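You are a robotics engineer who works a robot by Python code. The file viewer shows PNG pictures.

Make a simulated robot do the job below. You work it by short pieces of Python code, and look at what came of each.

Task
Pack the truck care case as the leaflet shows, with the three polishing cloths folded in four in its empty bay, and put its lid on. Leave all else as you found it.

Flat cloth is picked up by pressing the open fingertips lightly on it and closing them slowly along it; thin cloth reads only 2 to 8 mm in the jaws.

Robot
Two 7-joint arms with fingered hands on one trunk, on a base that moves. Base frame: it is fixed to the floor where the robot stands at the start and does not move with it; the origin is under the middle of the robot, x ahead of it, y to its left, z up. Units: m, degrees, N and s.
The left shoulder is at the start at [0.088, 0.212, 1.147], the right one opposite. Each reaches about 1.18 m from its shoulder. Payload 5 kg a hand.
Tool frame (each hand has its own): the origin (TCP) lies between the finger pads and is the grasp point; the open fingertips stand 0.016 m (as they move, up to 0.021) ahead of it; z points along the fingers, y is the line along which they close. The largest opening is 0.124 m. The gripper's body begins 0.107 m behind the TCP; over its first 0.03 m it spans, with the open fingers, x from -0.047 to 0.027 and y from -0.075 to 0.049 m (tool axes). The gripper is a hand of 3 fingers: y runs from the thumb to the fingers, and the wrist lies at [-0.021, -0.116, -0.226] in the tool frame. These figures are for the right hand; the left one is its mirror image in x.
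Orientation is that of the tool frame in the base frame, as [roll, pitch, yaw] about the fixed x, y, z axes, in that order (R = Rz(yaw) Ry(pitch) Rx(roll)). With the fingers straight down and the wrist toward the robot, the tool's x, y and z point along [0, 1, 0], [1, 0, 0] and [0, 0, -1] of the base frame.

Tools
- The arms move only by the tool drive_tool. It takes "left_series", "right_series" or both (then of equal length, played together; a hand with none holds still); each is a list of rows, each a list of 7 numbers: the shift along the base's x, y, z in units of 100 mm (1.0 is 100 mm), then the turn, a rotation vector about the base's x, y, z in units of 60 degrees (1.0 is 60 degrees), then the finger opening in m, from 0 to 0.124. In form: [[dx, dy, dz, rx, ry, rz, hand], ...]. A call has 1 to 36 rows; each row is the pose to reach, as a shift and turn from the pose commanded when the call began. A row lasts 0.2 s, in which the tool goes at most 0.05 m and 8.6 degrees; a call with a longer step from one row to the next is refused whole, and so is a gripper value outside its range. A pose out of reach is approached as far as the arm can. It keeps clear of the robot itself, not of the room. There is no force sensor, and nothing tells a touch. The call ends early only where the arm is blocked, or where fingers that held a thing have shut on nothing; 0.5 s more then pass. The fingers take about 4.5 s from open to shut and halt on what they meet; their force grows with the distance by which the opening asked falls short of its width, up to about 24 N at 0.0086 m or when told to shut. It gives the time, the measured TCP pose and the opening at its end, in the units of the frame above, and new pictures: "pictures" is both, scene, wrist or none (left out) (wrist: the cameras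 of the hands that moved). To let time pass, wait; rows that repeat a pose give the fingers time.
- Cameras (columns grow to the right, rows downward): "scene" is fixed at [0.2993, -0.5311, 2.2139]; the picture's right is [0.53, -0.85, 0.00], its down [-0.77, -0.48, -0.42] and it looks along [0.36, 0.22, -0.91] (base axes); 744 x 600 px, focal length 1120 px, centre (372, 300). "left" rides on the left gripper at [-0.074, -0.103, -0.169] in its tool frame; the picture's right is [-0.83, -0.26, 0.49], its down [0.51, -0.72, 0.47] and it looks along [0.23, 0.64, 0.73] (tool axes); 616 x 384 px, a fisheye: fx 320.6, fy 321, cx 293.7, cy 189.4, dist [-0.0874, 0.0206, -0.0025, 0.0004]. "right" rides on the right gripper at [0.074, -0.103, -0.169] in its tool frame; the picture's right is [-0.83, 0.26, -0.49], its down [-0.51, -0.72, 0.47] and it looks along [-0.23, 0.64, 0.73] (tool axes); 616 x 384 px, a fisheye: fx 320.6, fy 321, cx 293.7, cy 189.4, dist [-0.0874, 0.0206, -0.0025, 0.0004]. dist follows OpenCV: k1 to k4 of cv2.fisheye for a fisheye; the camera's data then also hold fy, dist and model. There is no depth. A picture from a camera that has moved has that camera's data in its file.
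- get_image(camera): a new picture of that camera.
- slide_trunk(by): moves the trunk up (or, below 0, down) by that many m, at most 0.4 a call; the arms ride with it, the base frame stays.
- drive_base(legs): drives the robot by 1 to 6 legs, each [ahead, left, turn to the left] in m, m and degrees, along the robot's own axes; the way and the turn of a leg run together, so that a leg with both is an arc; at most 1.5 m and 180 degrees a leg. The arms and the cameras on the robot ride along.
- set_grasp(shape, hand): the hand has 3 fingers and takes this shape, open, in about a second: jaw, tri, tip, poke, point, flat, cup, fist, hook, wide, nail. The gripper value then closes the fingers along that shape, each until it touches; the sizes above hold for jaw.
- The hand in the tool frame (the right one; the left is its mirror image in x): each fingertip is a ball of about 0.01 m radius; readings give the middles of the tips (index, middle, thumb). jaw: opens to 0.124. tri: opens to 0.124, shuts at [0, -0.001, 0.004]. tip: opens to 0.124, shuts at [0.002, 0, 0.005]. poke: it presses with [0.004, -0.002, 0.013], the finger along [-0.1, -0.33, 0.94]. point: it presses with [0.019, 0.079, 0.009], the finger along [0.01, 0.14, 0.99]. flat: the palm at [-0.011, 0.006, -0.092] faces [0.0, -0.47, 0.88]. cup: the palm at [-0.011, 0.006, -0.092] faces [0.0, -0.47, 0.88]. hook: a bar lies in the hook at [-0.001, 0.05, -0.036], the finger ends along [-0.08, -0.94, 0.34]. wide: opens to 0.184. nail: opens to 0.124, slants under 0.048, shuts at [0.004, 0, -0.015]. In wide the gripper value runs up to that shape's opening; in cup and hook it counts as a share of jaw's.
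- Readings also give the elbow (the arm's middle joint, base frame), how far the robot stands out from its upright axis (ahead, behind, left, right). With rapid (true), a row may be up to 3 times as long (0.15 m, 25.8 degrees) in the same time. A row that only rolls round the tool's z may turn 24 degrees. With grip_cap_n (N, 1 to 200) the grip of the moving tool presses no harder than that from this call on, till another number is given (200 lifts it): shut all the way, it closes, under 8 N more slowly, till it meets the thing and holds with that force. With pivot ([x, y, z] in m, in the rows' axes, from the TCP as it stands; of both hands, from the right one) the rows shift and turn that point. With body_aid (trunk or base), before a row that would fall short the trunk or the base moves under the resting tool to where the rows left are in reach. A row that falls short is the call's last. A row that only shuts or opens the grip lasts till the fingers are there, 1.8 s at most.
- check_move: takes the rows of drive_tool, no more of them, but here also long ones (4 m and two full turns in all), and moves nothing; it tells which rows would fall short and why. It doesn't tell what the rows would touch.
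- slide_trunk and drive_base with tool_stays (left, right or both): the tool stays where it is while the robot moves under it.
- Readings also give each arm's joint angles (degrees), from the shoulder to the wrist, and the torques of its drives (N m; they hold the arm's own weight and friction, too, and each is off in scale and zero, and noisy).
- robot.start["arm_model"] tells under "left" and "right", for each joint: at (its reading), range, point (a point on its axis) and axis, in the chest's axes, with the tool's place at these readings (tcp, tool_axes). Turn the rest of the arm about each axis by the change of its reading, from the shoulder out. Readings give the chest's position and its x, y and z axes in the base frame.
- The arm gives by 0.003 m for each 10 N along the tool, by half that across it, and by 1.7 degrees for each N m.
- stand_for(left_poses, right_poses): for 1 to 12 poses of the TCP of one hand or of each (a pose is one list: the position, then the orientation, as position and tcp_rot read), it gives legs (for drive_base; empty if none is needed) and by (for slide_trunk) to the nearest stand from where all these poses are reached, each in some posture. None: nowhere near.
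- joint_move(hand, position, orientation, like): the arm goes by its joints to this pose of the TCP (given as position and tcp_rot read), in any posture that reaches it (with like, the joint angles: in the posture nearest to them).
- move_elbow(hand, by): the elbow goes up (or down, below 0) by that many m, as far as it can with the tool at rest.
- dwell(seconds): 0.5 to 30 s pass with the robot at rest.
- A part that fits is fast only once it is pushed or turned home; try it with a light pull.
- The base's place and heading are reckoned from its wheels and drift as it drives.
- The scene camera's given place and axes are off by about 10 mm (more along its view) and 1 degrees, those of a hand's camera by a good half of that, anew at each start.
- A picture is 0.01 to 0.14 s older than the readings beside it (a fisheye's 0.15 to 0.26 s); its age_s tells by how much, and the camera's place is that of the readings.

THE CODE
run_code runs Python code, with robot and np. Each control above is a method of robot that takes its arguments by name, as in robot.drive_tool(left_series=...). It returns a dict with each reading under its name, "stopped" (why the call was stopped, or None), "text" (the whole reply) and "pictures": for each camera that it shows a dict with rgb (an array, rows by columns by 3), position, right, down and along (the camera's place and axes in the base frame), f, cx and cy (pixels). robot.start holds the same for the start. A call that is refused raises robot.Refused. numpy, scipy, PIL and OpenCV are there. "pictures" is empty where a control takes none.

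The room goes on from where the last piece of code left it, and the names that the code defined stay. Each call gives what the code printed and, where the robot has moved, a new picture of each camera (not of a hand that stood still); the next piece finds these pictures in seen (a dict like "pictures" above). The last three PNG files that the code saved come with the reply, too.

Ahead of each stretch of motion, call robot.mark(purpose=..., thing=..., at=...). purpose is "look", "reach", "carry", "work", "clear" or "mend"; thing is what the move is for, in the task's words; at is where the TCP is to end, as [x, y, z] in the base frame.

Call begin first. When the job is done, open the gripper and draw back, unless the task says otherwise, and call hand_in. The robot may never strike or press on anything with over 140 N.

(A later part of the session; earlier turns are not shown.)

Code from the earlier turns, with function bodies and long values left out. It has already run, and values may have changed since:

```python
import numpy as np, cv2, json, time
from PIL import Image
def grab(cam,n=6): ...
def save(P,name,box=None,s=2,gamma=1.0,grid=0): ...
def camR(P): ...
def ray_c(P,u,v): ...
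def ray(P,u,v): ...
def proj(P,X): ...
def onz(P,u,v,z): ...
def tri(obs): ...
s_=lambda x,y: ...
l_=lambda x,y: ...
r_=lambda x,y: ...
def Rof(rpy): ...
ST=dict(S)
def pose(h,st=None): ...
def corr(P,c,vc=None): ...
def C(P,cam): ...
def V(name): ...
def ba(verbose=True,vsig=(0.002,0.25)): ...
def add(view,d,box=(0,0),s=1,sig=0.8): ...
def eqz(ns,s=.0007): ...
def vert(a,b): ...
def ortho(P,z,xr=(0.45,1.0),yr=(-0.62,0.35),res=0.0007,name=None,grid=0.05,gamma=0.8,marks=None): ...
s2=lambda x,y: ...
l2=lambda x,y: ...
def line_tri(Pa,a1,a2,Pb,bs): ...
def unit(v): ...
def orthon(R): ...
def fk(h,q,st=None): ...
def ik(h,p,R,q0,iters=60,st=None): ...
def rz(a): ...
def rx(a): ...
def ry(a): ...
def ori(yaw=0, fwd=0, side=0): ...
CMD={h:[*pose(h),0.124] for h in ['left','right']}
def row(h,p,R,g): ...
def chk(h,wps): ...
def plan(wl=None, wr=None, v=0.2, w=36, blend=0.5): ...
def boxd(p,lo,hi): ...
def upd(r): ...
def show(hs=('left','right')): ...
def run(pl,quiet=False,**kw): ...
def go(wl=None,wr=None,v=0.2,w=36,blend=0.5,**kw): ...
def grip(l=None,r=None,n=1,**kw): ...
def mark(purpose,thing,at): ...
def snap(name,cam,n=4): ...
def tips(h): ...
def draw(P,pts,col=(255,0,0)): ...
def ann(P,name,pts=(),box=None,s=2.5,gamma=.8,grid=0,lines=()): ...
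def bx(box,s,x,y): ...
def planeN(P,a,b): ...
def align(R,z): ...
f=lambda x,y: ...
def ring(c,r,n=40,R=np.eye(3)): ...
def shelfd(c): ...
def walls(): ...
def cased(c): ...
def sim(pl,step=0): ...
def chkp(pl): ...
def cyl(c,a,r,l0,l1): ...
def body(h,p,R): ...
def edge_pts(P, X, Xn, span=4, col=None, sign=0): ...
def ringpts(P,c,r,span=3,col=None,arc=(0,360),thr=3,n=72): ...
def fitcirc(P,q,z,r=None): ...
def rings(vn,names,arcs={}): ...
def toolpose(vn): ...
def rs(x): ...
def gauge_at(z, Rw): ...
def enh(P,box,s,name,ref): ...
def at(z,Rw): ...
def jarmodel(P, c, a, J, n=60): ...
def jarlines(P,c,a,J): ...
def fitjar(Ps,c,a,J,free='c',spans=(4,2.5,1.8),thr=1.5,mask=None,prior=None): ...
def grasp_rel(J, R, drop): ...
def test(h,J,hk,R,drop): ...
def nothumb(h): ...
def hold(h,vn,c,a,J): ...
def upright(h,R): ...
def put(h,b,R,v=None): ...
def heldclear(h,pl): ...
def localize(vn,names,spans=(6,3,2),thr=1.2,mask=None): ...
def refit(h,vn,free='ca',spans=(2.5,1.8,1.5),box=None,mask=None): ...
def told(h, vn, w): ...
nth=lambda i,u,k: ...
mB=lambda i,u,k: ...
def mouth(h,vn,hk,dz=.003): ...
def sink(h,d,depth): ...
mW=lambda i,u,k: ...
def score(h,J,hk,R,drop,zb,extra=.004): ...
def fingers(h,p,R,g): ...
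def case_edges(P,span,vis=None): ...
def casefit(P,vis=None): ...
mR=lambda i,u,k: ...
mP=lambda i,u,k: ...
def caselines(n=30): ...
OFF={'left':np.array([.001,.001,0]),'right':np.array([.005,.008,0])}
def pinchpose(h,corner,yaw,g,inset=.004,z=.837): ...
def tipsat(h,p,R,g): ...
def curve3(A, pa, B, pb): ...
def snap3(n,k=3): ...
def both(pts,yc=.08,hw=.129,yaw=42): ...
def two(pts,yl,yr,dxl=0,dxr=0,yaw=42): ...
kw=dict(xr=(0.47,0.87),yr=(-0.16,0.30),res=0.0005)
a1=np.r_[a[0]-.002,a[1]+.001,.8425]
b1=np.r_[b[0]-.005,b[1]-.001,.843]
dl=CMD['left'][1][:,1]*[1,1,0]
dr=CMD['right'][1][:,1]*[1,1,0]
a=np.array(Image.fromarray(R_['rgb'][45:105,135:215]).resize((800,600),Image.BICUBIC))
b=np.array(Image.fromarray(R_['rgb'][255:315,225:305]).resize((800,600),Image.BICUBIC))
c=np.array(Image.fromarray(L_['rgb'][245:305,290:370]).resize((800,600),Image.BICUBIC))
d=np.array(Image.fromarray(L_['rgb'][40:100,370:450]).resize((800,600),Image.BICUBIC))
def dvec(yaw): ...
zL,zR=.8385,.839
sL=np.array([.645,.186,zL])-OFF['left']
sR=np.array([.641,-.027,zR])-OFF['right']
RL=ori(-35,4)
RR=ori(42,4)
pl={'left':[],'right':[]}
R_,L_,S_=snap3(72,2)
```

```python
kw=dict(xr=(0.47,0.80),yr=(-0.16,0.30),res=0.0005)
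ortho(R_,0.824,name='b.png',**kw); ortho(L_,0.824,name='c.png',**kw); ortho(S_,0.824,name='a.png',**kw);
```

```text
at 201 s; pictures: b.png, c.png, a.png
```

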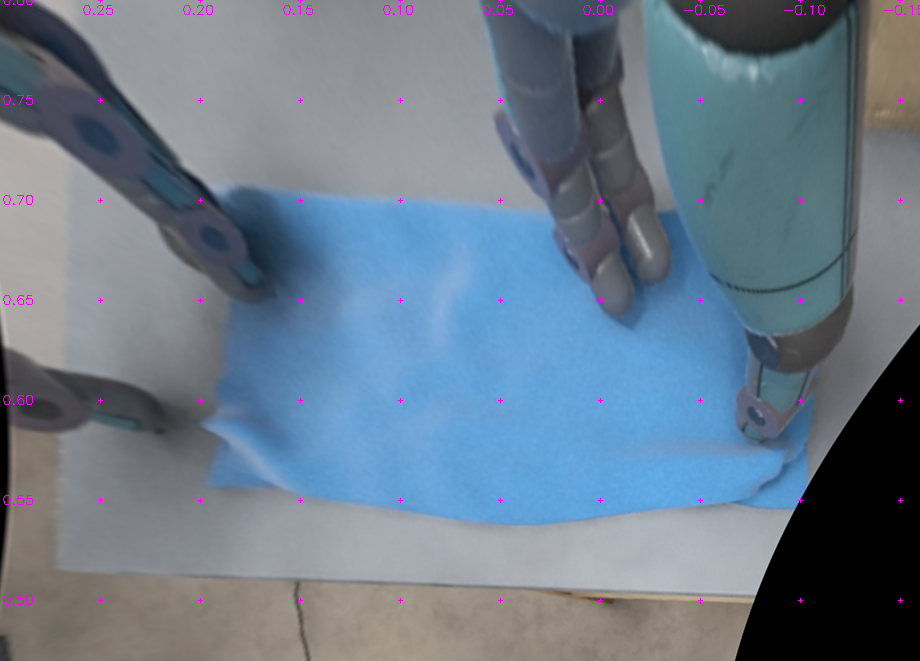

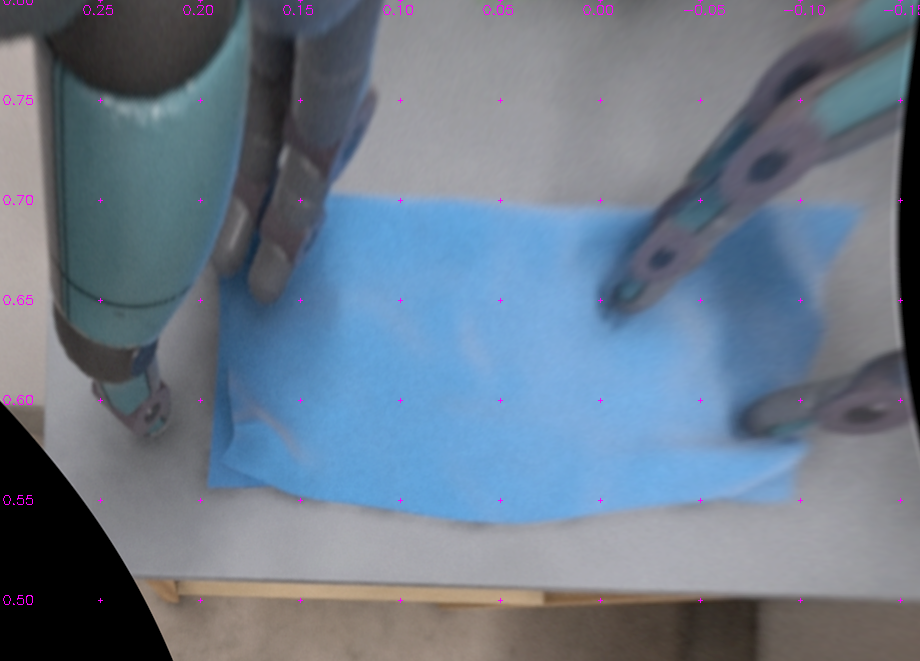

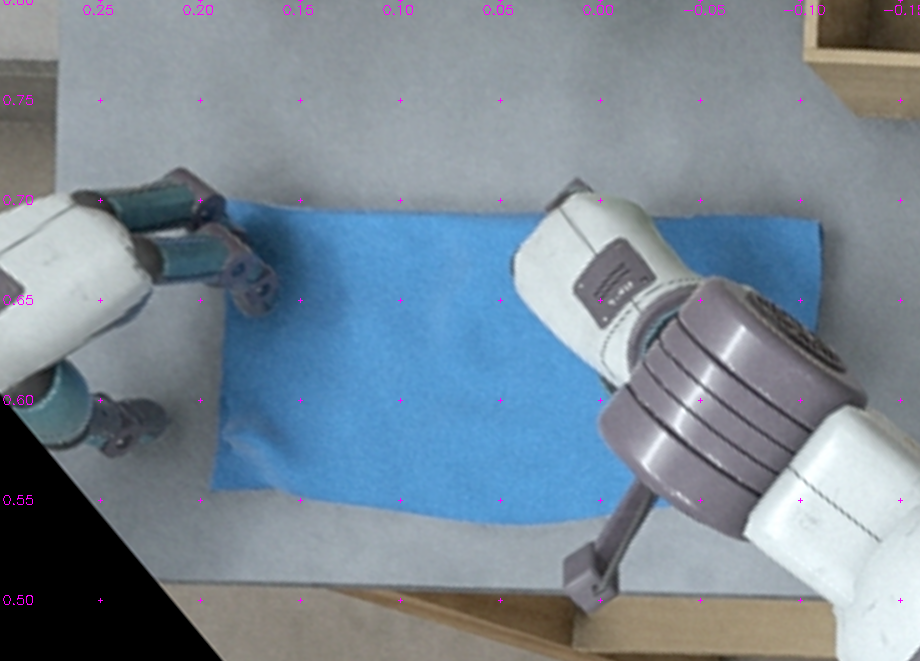

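```python
cm=np.array([.621,.042,.8365]); yw=87.5; g0=.055
pM=cm-OFF['right']; RM=ori(yw,1.5)
a,b=CMD['left'][0].copy(),CMD['right'][0].copy()
wl=[(a+[0,0,.025],None,None,.1),(a+[0,.035,.06],ori(-45,3),.04),([.625,.255,.92],ori(-50,3),.034)]
wr=[(b+[0,0,.025],None,None,.1),((b+pM)/2+[0,0,.04],ori(68,2),g0),(pM+[0,0,.025],RM,g0)]
pl=plan(wl,wr,v=.15); sim(pl)
mark('reach','middle of the half-folded blue cloth',pM)
run(pl)
R_,L_,S_=snap3(73,2)
mk=[x[:2] for x in tipsat('right',pM+OFF['right'],RM,g0)]
ortho(R_,0.824,name='b.png',marks=mk,**kw); ortho(L_,0.824,name='c.png',marks=mk,**kw); ortho(S_,0.824,name='a.png',marks=mk,**kw);
```

```text
left 11 rows; clear shelf 0.164 case 0.309 fingers-case 0.289 table 0.077; ik err 0.0001; max dq 5 [114.  58. -80. 103.  91. -54.  -7.]
right 11 rows; clear shelf 0.084 case 0.109 fingers-case 0.112 table 0.078; ik err 0.0001; max dq 7 [ 94.  30. -54.  89.  88. -78. -40.]
 hands apart: min 0.115 at row 10, end 0.115
t 203.4 chest [-0.0805, 0.0507, 1.1634]
left pos [0.6257 0.2552 0.9198] dev mm [ 0.7  0.2 -0.2] deg [-0.2 -0.1  0.3] grip 0.0349 q [113.7, 58.0, -79.7, 102.7, 90.2, -53.5, -6.7] elbow [0.2181, 0.6489, 1.114] tau [33.24, 3.29, 23.8, -0.06, 0.15, 1.25, -0.3]
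right pos [0.6213 0.0353 0.861 ] dev mm [ 0.5  0.6 -0.5] deg [-0.1  0.1  0.1] grip 0.055 q [93.2, 29.1, -52.8, 88.5, 87.1, -79.2, -39.7] elbow [0.321, -0.3699, 0.958] tau [47.49, 4.3, 20.32, 5.57, 0.67, 1.18, -0.25]
at 203 s; pictures: scene, right, left, b.png, c.png, a.png
```

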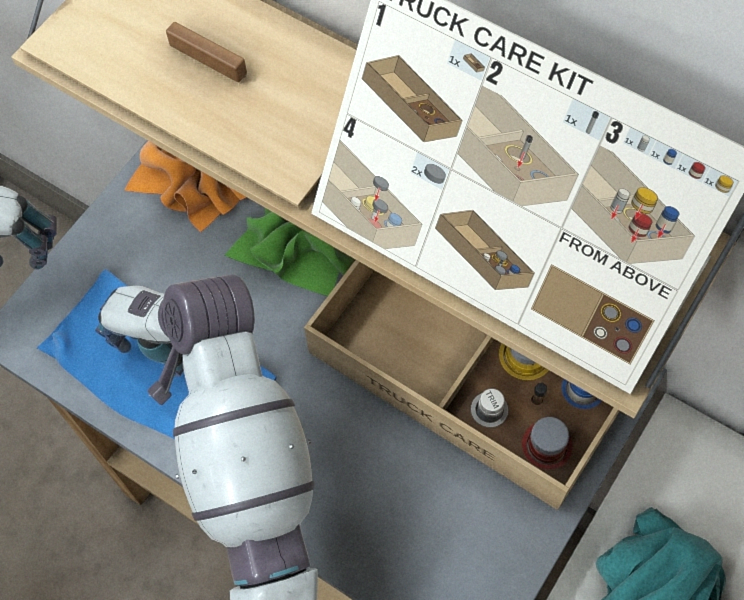

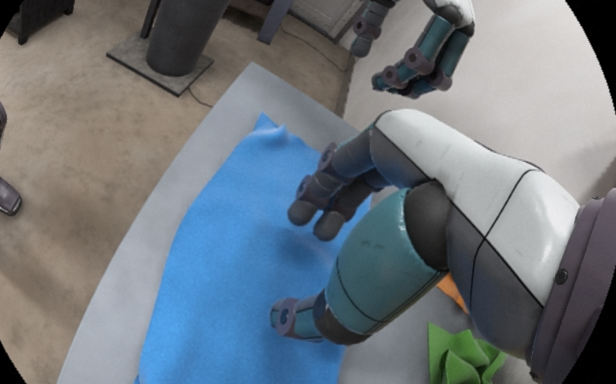

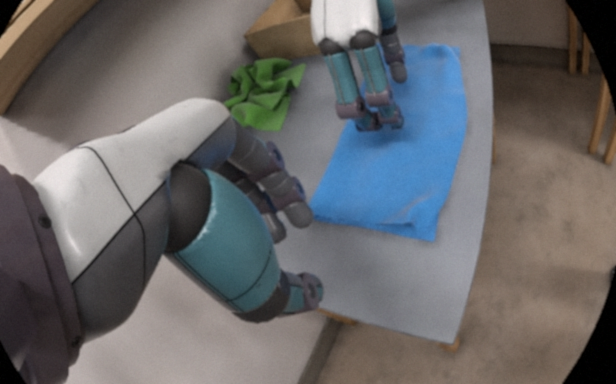

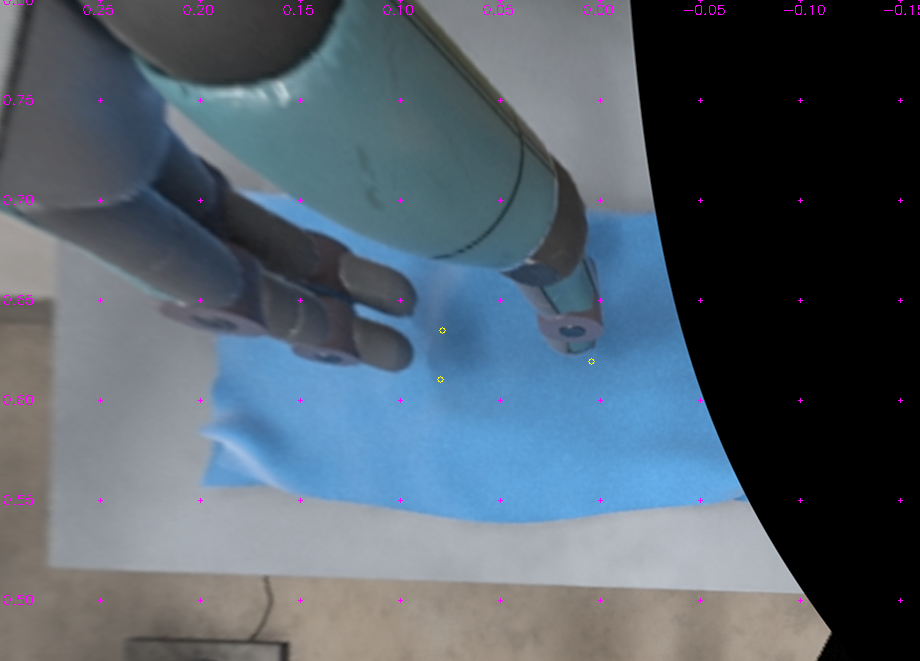

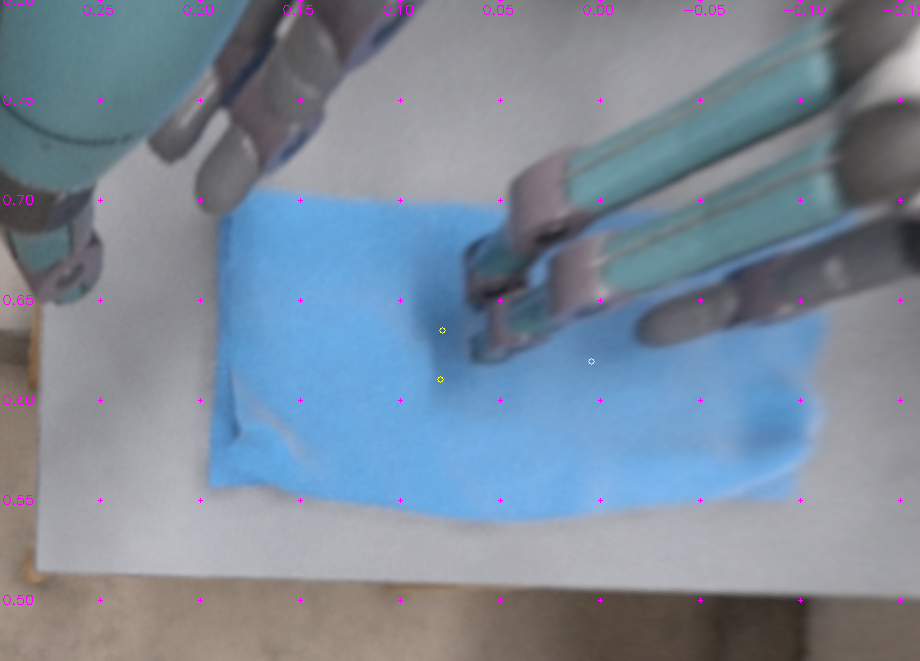

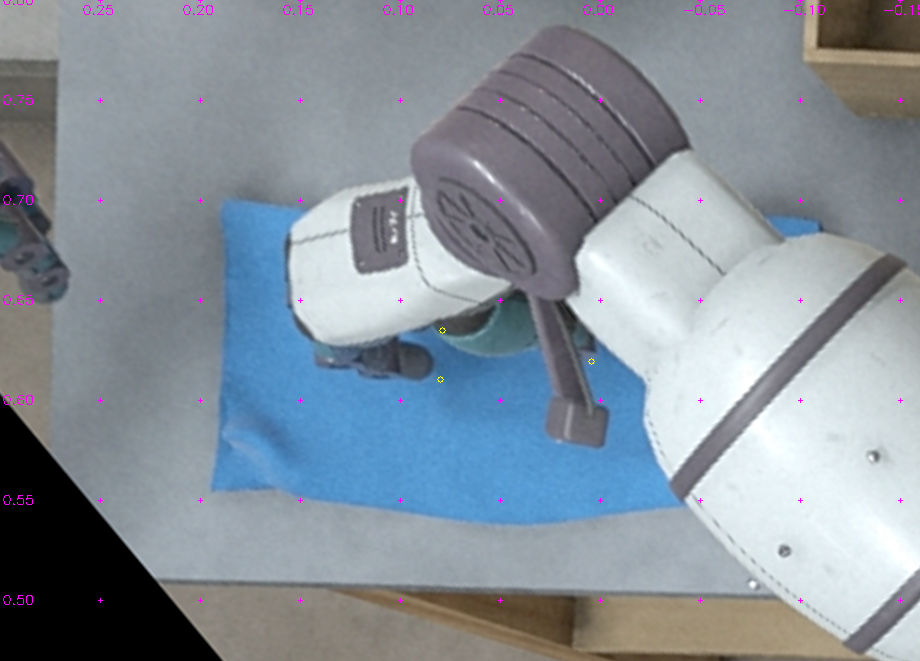

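```python
pM=pM+[-.002,.003,0]
mark('work','pinch the middle of the blue cloth',pM)
go(None,[(pM,RM,g0,.05)],blend=.3)
print(ST['right_fingertips'])
gs=[.05,.045,.04,.035,.03]
run({'right':[(pM,ori(yw,1.5+(g0-g)*40),g) for g in gs]})
print(ST['right_fingertips'])
R_,L_,S_=snap3(74,2)
save(R_,'a.png',s=2); ortho(L_,0.824,name='c.png',marks=mk,**kw);
```

```text
t 204.8 chest [-0.0811, 0.0506, 1.1637]
right pos [0.6193 0.0375 0.8388] dev mm [ 0.5 -0.2  2.3] deg [-0.3  0.  -0. ] grip 0.0553 q [92.1, 29.2, -54.1, 88.3, 86.4, -77.4, -40.4] elbow [0.3169, -0.37, 0.9501] tau [44.36, 3.96, 16.92, 5.06, 0.46, 0.86, -0.31]
[[0.0127, 0.0379, 0.0052], [-0.0123, 0.037, 0.0043], [0.0001, -0.0401, 0.003]]
t 206.3 chest [-0.0807, 0.0506, 1.1636]
right pos [0.6193 0.0376 0.8363] dev mm [ 0.5 -0.1 -0.2] deg [-0.3  0.1  0. ] grip 0.0238 q [91.5, 29.4, -53.7, 88.3, 86.9, -76.8, -41.0] elbow [0.314, -0.3719, 0.947] tau [46.83, 4.75, 19.29, 5.68, 0.57, 0.86, -0.29]
[[0.0109, 0.0192, 0.0027], [-0.0118, 0.0177, 0.0031], [0.0015, -0.013, 0.0006]]
at 207 s; pictures: scene, right, a.png, c.png
```

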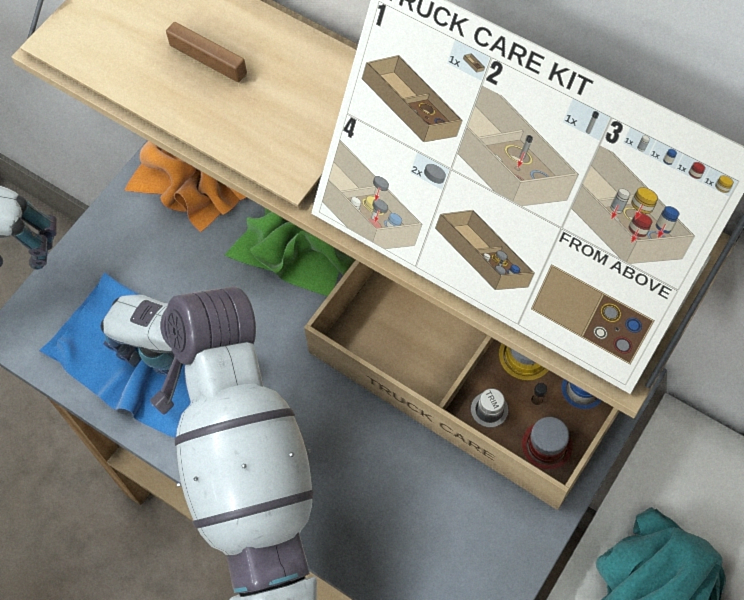

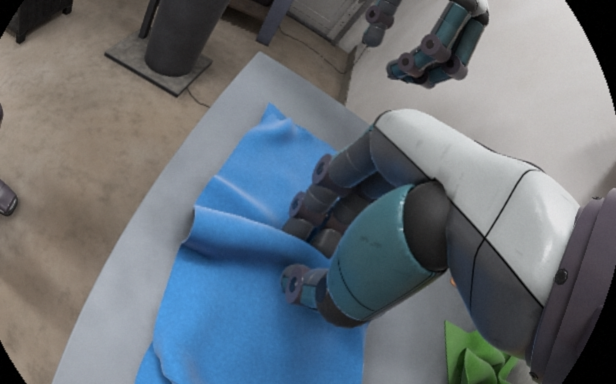

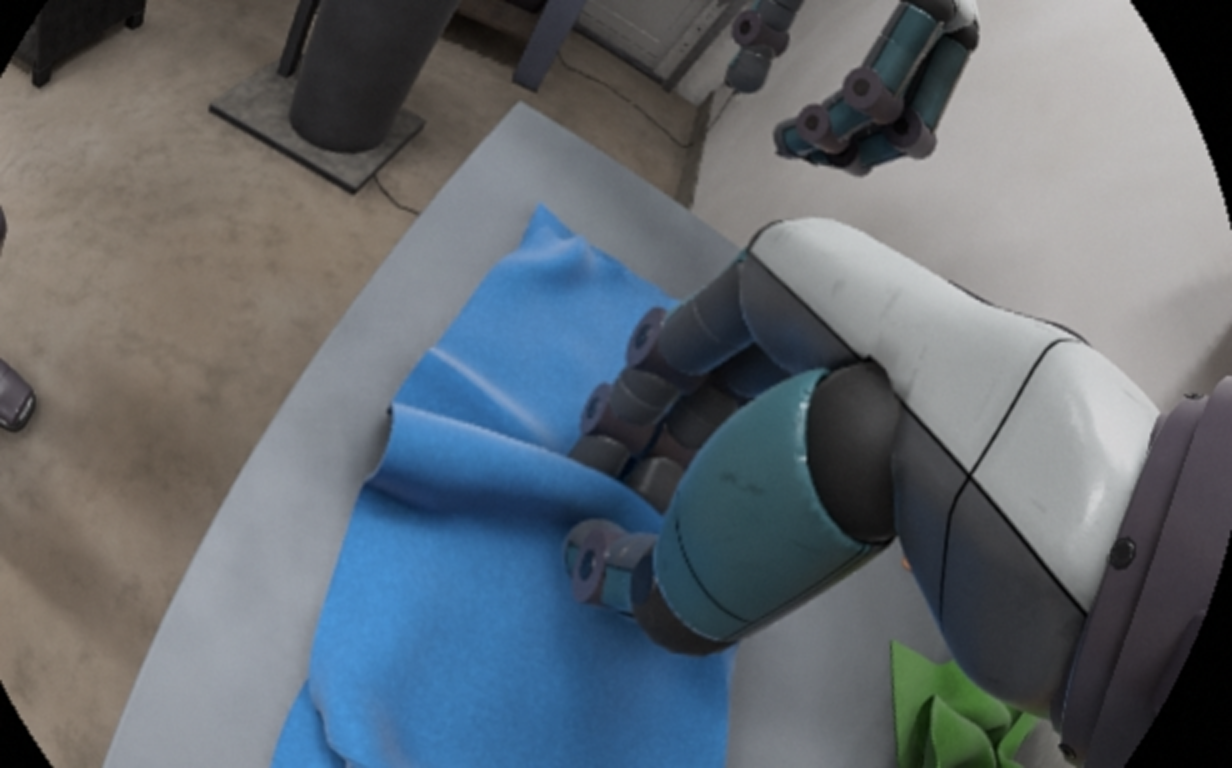

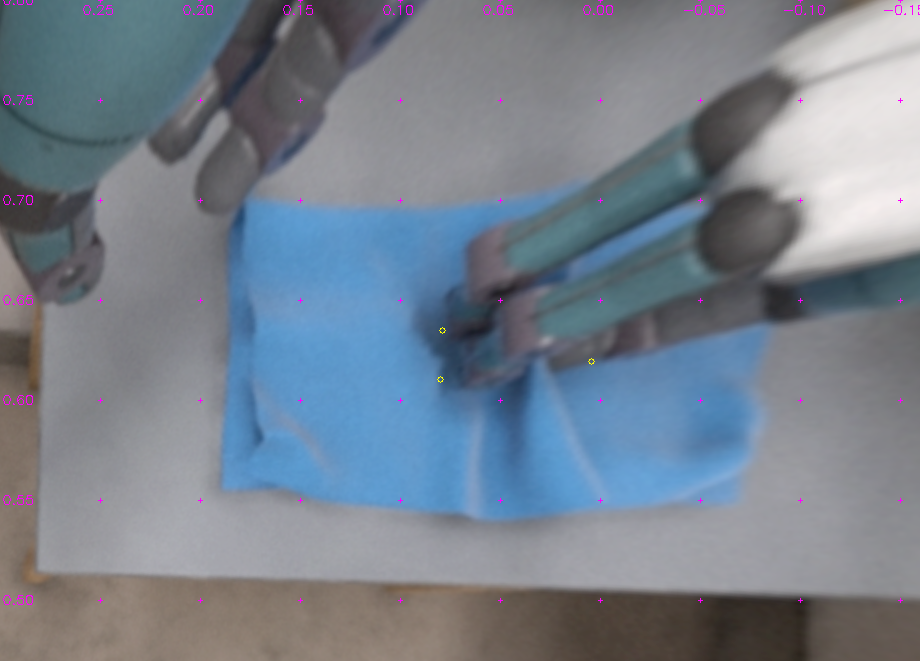

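```python
d=dvec(yw)
rows=[(pM+d*s,ori(yw,f),g) for s,f,g in [(.003,3,.024),(.006,3.5,.019),(.009,4,.014),(.012,4,.009),(.014,4,.004),(.014,4,0),(.014,4,0),(.014,4,0)]]
run({'right':rows})
print(ST['right_fingertips'])
R_,L_,S_=snap3(75,2)
save(R_,'a.png',s=2); ortho(L_,0.824,name='c.png',marks=[pose('right')[0][:2]+OFF['right'][:2]],**kw); ortho(S_,0.824,name='b.png',**kw);
```

```text
t 208.9 chest [-0.081, 0.0506, 1.1636]
right pos [0.6195 0.0518 0.8371] dev mm [0.1 0.1 0.6] deg [-0.1  0.1  0. ] grip 0.0078 q [91.0, 28.4, -53.2, 88.1, 87.0, -75.7, -40.9] elbow [0.3149, -0.365, 0.9419] tau [45.24, 3.89, 17.66, 5.38, 0.51, 0.84, -0.32]
[[0.0102, 0.0124, 0.004], [-0.0132, 0.0107, 0.0046], [0.0013, -0.0088, 0.0018]]
at 209 s; pictures: scene, right, a.png, c.png, b.png
```

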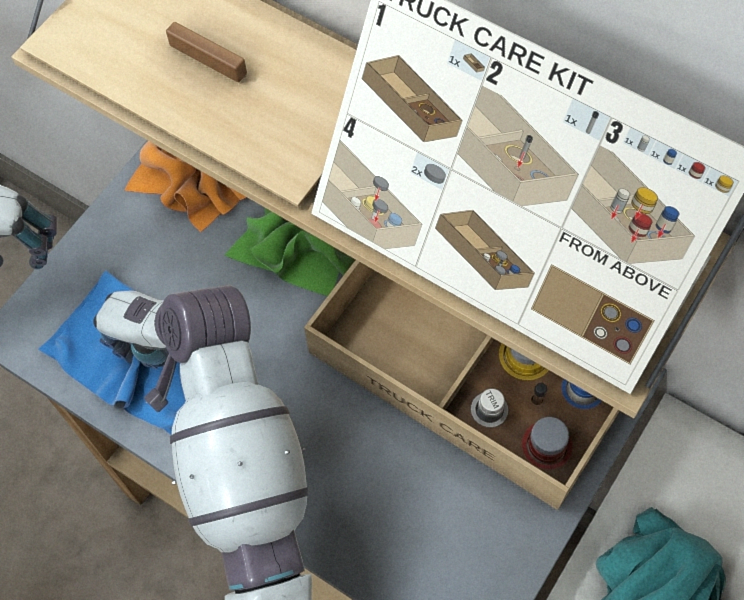

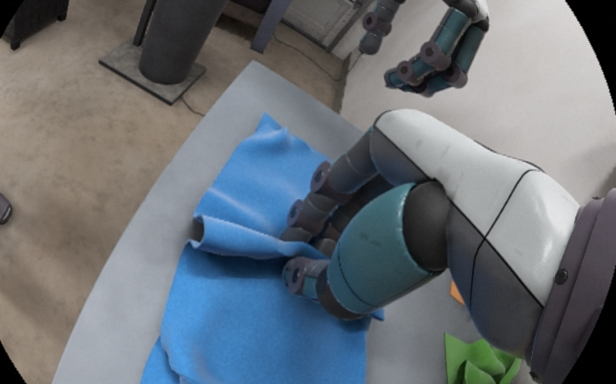

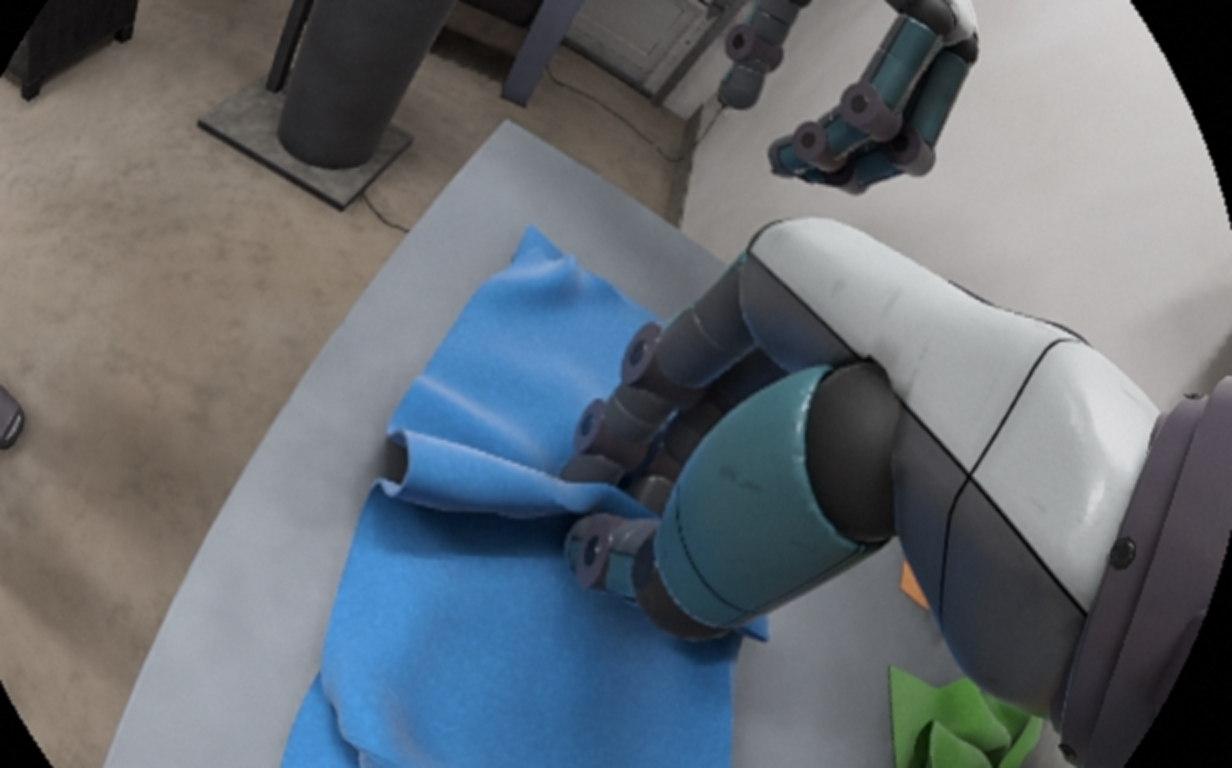

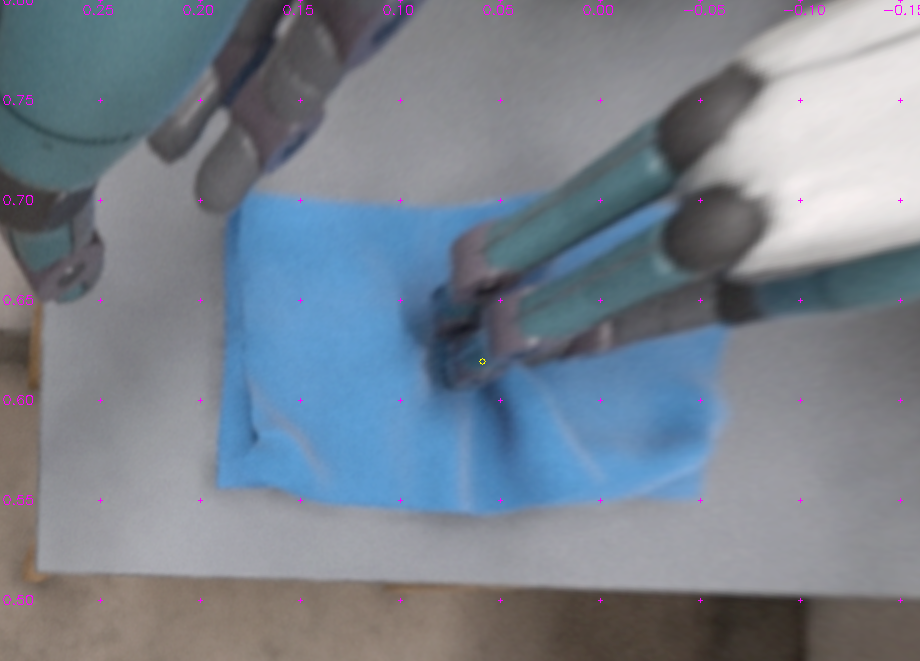

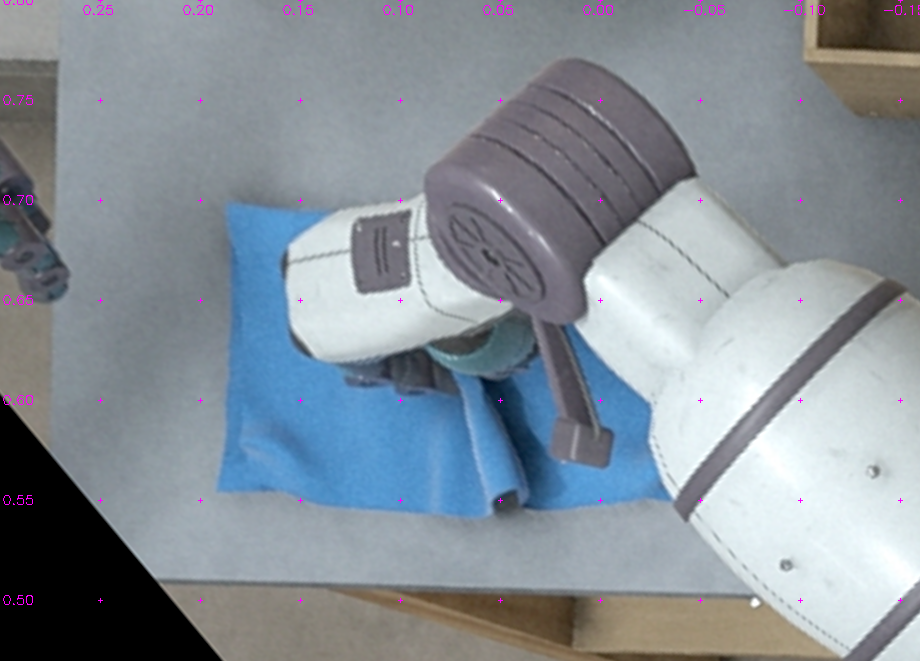

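```python
p=CMD['right'][0].copy()
wr=[(p+[0,0,.03],None,None,.06),(p+[0,0,.135],None,None,.1),([.635,-.03,.995],ori(60,8),None)]
pl=plan(None,wr,v=.13); sim(pl)
mark('carry','blue cloth, folded in four, to the empty bay',wr[-1][0])
run(pl)
R_,L_,S_=snap3(76,1)
save(R_,'a.png',s=2); save(L_,'b.png',s=2)
```

```text
right 15 rows; clear shelf 0.062 case 0.135 fingers-case 0.152 table 0.074; ik err 0.0001; max dq 6 [ 97.  39. -46. 100.  81. -74. -10.]
 hands apart: min 0.098 at row 4, end 0.194
t 212.5 chest [-0.0807, 0.0506, 1.1636]
right pos [ 0.636  -0.0296  0.9945] dev mm [ 1.   0.4 -0.5] deg [ 0.1 -0.1 -0.1] grip 0.0067 q [96.7, 38.8, -46.5, 99.9, 80.6, -73.7, -10.2] elbow [0.2951, -0.4408, 1.003] tau [46.04, 6.16, 20.57, 3.4, 0.21, 1.68, -0.31]
at 213 s; pictures: scene, right, a.png, b.png
```

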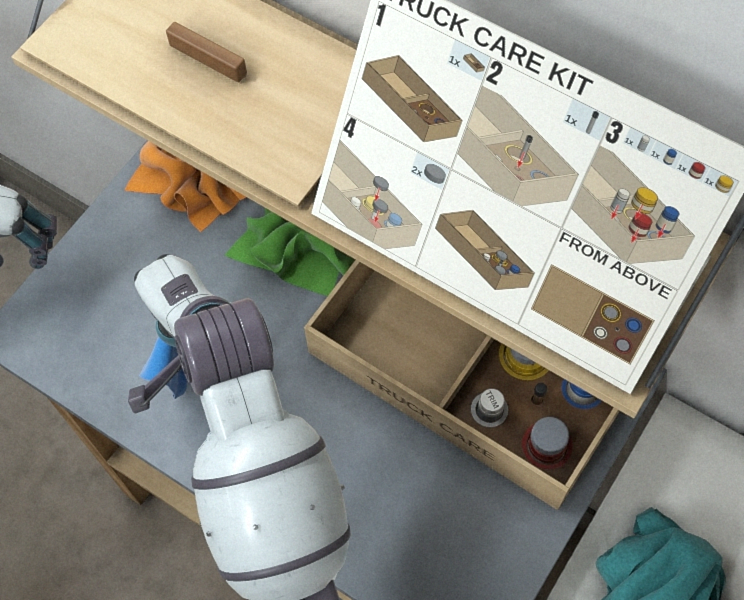

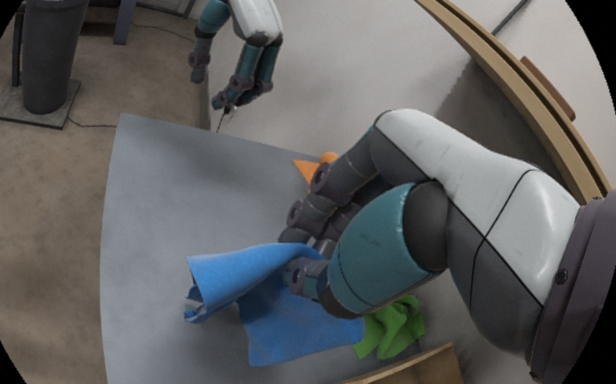

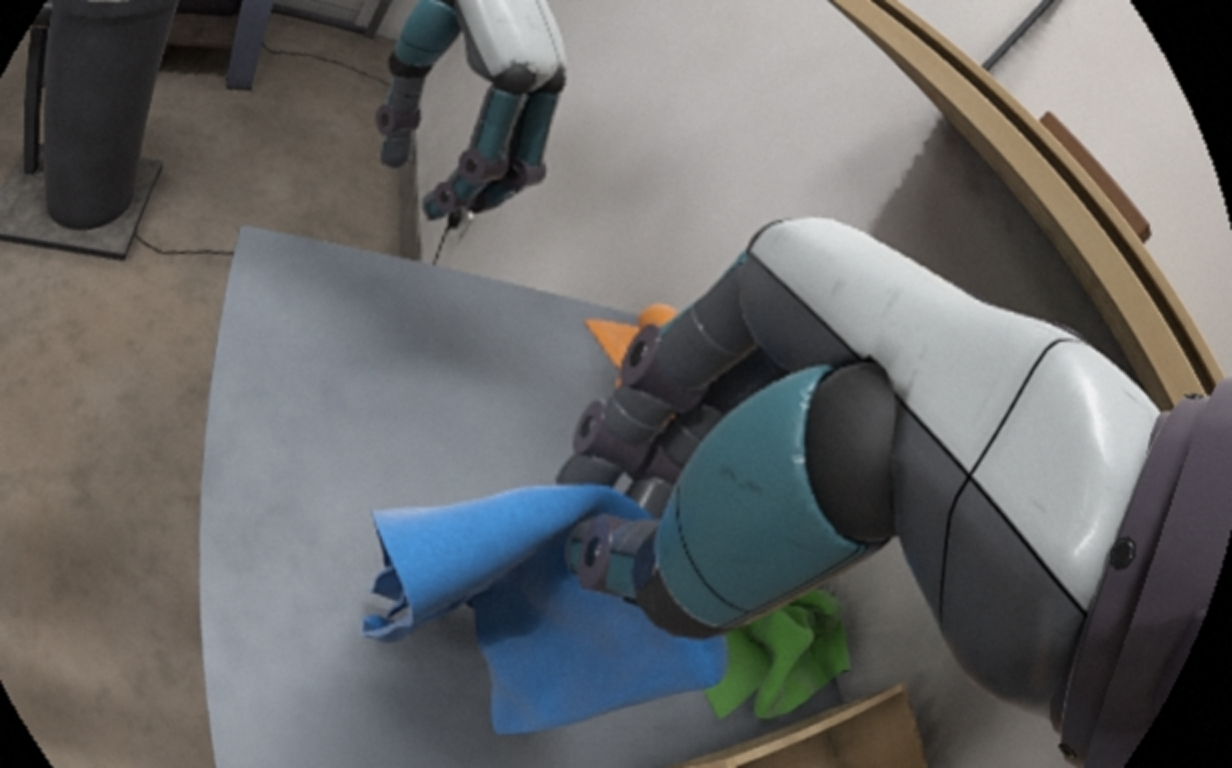

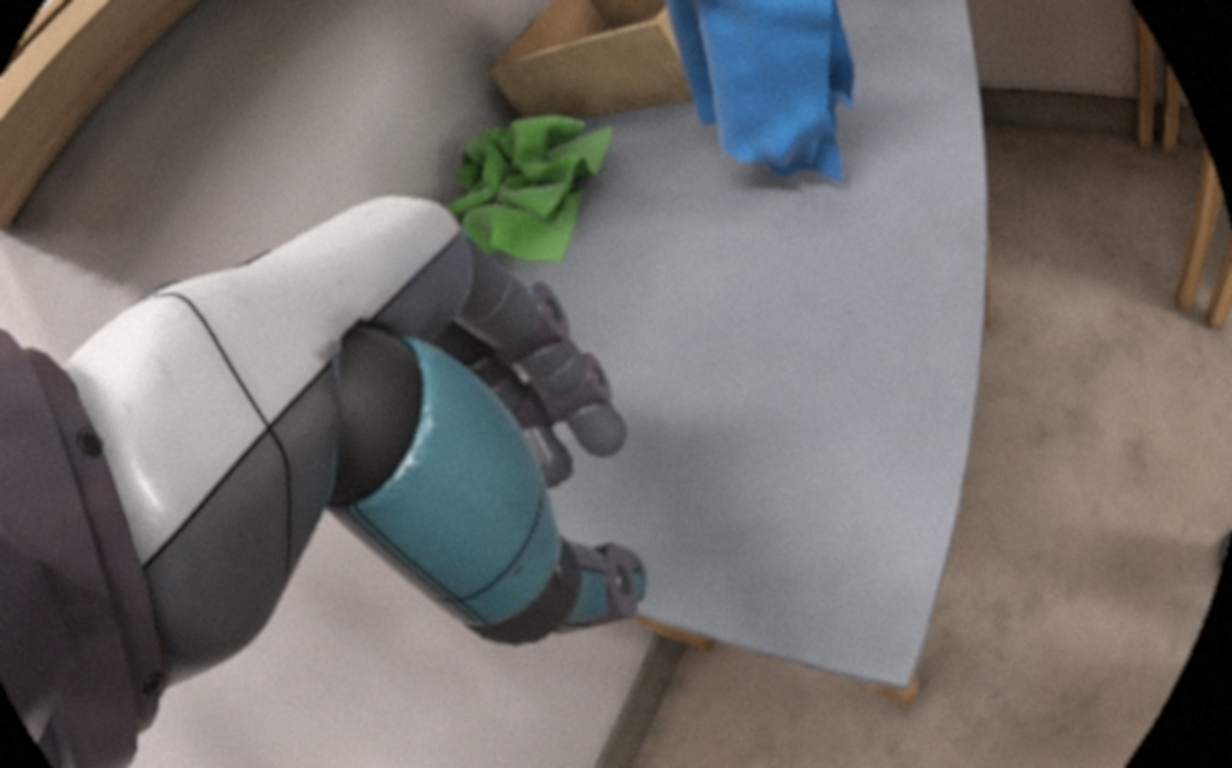

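```python
R_,L_,S_=snap3(77,3)
save(R_,'a.png',box=(170,220,390,384),s=5.5,grid=10); save(L_,'b.png',box=(310,0,450,110),s=8,grid=10); save(S_,'c.png',box=(120,310,220,420),s=8,grid=10)
print(R_['position'],L_['position'])
```

```text
[ 0.5045 -0.0894  1.149 ] [0.4981 0.2976 1.0908]
at 214 s; pictures: a.png, b.png, c.png
```

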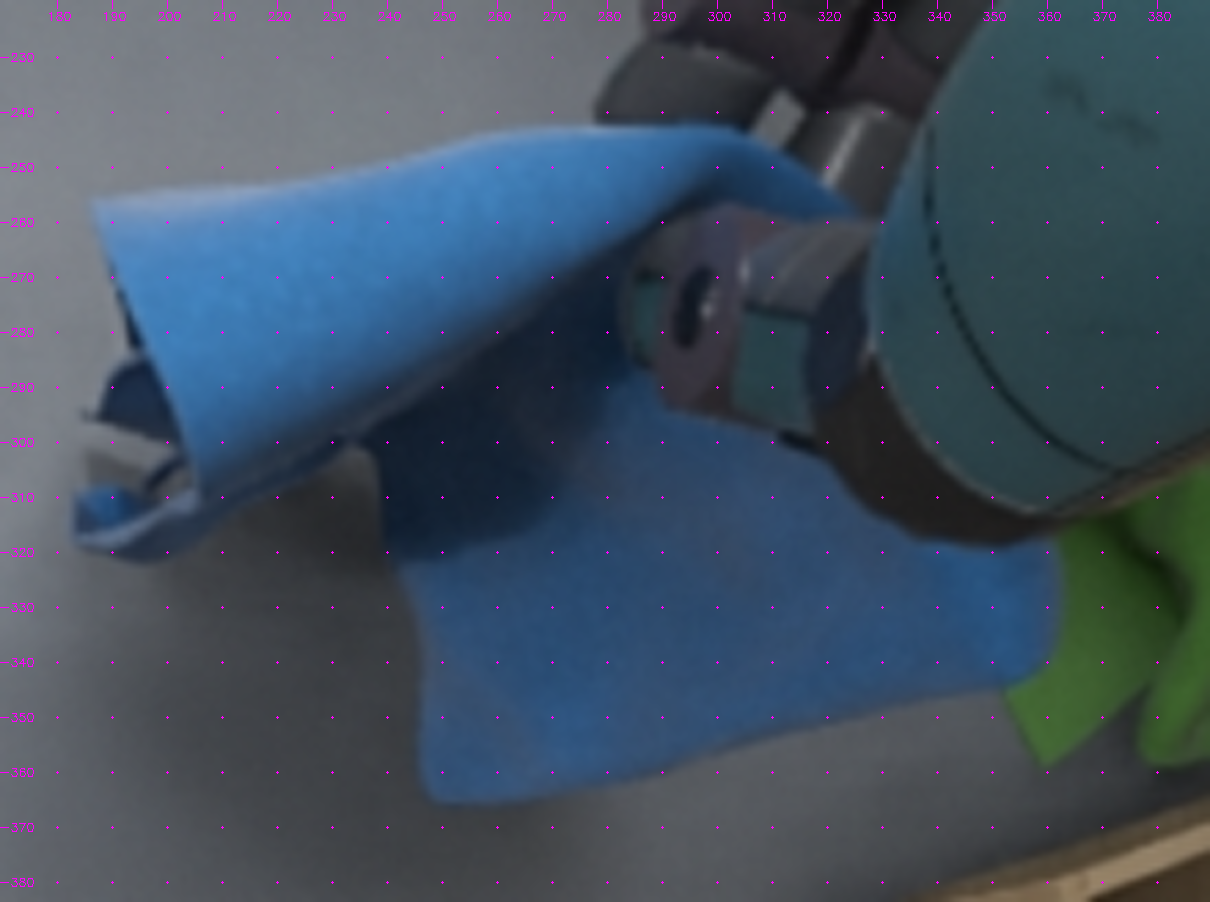

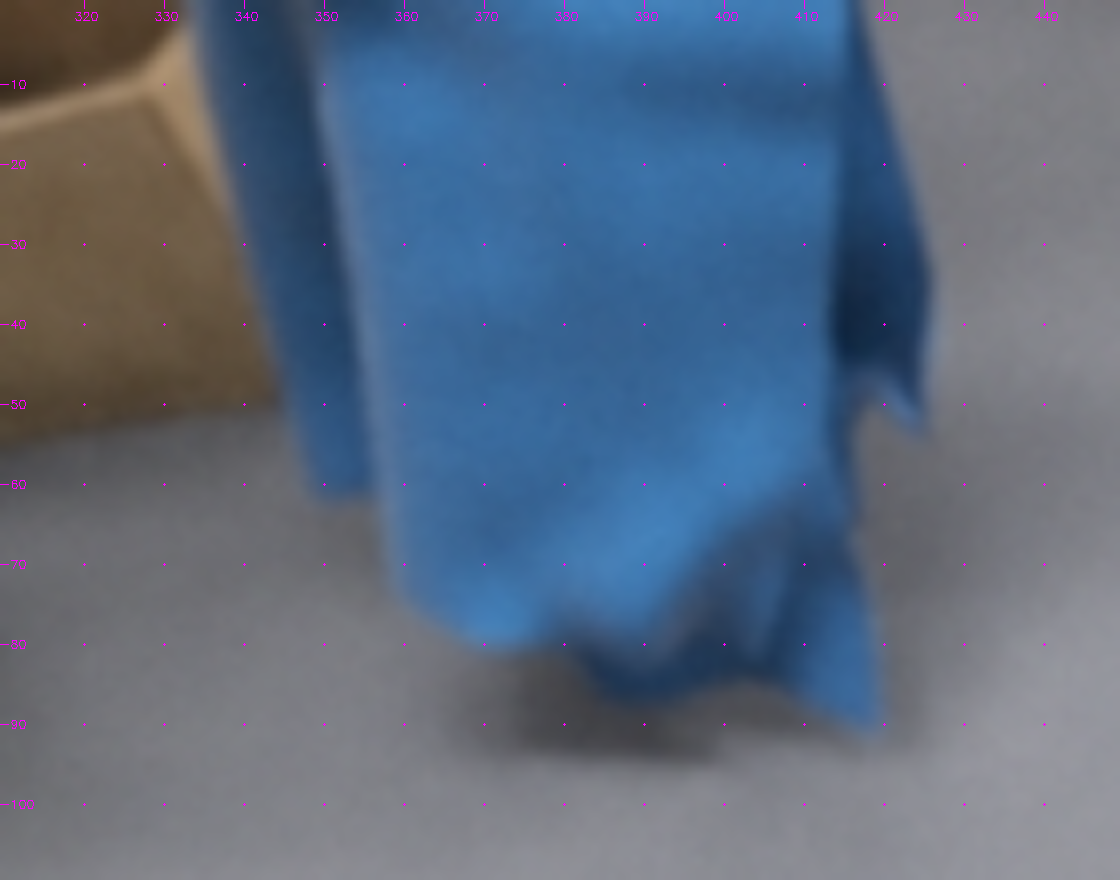

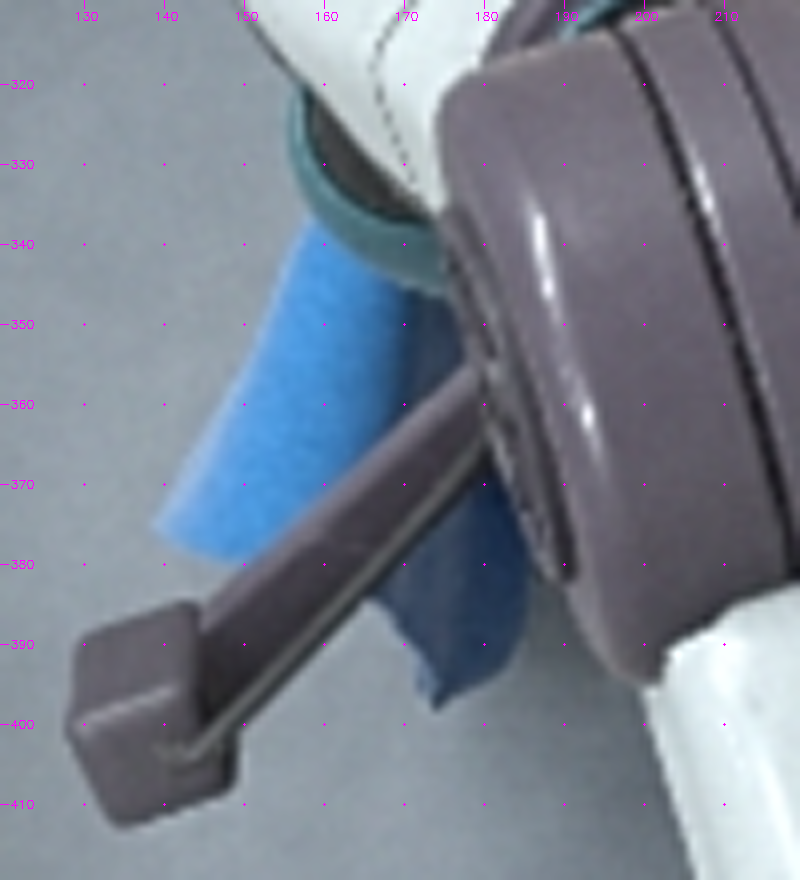

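```python
ctr,ex,ey=walls(); CY=np.degrees(np.arctan2(ex[1],ex[0]))
OFFB=np.array([.003,.008,0])
def bay(u,z,f,*ex_,v=.091,g=None):
    p=ctr+ex*u+ey*v; return (np.r_[p[:2],z]-OFFB,ori(CY,f),g)+ex_
wr=[([.645,-.17,.995],ori(15,12),None,.16),bay(-.17,.988,18,.14),bay(-.095,.975,24),bay(-.025,.93,22),bay(.008,.878,20),bay(.028,.858,20,.06),bay(.045,.853,20,.05)]
pl=plan(None,wr,v=.1); sim(pl,3)
```

```text
right 0 [ 0.635 -0.035  0.995] [ 96.  39. -46. 101.  80. -73.  -9.] elbow [ 0.29 -0.45  1.  ] wrist [ 0.577 -0.171  1.202] shelf 0.109 case 0.196 fing 0.149
right 3 [ 0.639 -0.09   0.995] [ 94.  46. -45. 107.  69. -71.   9.] elbow [ 0.26 -0.49  1.01] wrist [ 0.537 -0.205  1.198] shelf 0.106 case 0.177 fing 0.119
right 6 [ 0.645 -0.156  0.995] [ 91.  51. -44. 113.  55. -73.  29.] elbow [ 0.22 -0.52  1.01] wrist [ 0.501 -0.229  1.192] shelf 0.102 case 0.171 fing 0.111
right 9 [ 0.666 -0.224  0.989] [ 88.  54. -43. 114.  39. -75.  46.] elbow [ 0.2  -0.53  1.  ] wrist [ 0.489 -0.247  1.17 ] shelf 0.095 case 0.158 fing 0.093
right 12 [ 0.719 -0.238  0.979] [ 87.  51. -44. 108.  31. -70.  47.] elbow [ 0.21 -0.52  0.99] wrist [ 0.526 -0.251  1.144] shelf 0.078 case 0.134 fing 0.061
right 15 [ 0.772 -0.24   0.955] [ 88.  47. -45. 100.  29. -64.  45.] elbow [ 0.23 -0.5   0.98] wrist [ 0.576 -0.253  1.117] shelf 0.089 case 0.099 fing 0.037
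right 18 [ 0.817 -0.242  0.92 ] [ 89.  43. -47.  90.  29. -60.  41.] elbow [ 0.26 -0.47  0.97] wrist [ 0.626 -0.255  1.087] shelf 0.089 case 0.059 fing 0.041
right 21 [ 0.848 -0.244  0.875] [ 89.  40. -48.  83.  29. -56.  39.] elbow [ 0.27 -0.45  0.96] wrist [ 0.661 -0.257  1.047] shelf 0.089 case 0.029 fing 0.034
right 24 [ 0.874 -0.245  0.855] [ 90.  37. -49.  76.  29. -53.  37.] elbow [ 0.28 -0.43  0.96] wrist [ 0.687 -0.258  1.028] shelf 0.092 case 0.039 fing 0.027
right 26 [ 0.881 -0.245  0.853] [ 91.  36. -49.  75.  29. -52.  37.] elbow [ 0.29 -0.42  0.96] wrist [ 0.695 -0.258  1.025] shelf 0.091 case 0.041 fing 0.020
right 27 rows; clear shelf 0.077 case 0.029 fingers-case 0.020 table 0.078; ik err 0.0002; max dq 7 [ 91.  36. -49.  75.  29. -52.  37.]
 hands apart: min 0.199 at row 0, end 0.354
at 214 s; pictures: none, as the robot has not moved
```

```python
a=CMD['left'][0].copy(); e=np.array([.785,.075,.895])
wl=[(a+(e-a)*s,ori(-50+5*s,3+7*s),.034) for s in (.05,.25,.45,.65,.85,.95,1.)]
pl=plan(wl,wr,v=.1); sim(pl)
mark('carry','blue cloth, folded in four, into the empty bay',wr[-1][0])
run(pl)
R_,L_,S_=snap3(78,2)
save(R_,'a.png',s=2); save(L_,'b.png',s=2)
```

```text
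left 27 rows; clear shelf 0.039 case 0.187 fingers-case 0.160 table 0.131; ik err 0.0002; max dq 2 [113.  32. -81.  78.  81. -45.   0.]
right 27 rows; clear shelf 0.077 case 0.029 fingers-case 0.020 table 0.078; ik err 0.0002; max dq 7 [ 91.  36. -49.  75.  29. -52.  37.]
 hands apart: min 0.184 at row 26, end 0.184
t 220.0 chest [-0.0811, 0.0505, 1.1631]
left pos [0.7858 0.0748 0.8943] dev mm [ 0.8 -0.2 -0.7] deg [ 0.   0.  -0.3] grip 0.0349 q [113.0, 32.1, -80.8, 77.7, 81.4, -45.2, -0.5] elbow [0.3561, 0.485, 1.0861] tau [43.84, 0.97, 22.7, 3.44, 0.15, 1.55, -0.32]
right pos [ 0.8817 -0.2447  0.8529] dev mm [ 0.3  0.6 -0.1] deg [0.  0.1 0. ] grip 0.005 q [90.6, 35.9, -48.7, 74.4, 28.8, -52.0, 36.4] elbow [0.289, -0.4199, 0.957] tau [49.51, 10.44, 19.25, 7.02, -0.74, 1.82, -0.15]
at 220 s; pictures: scene, right, left, a.png, b.png
```

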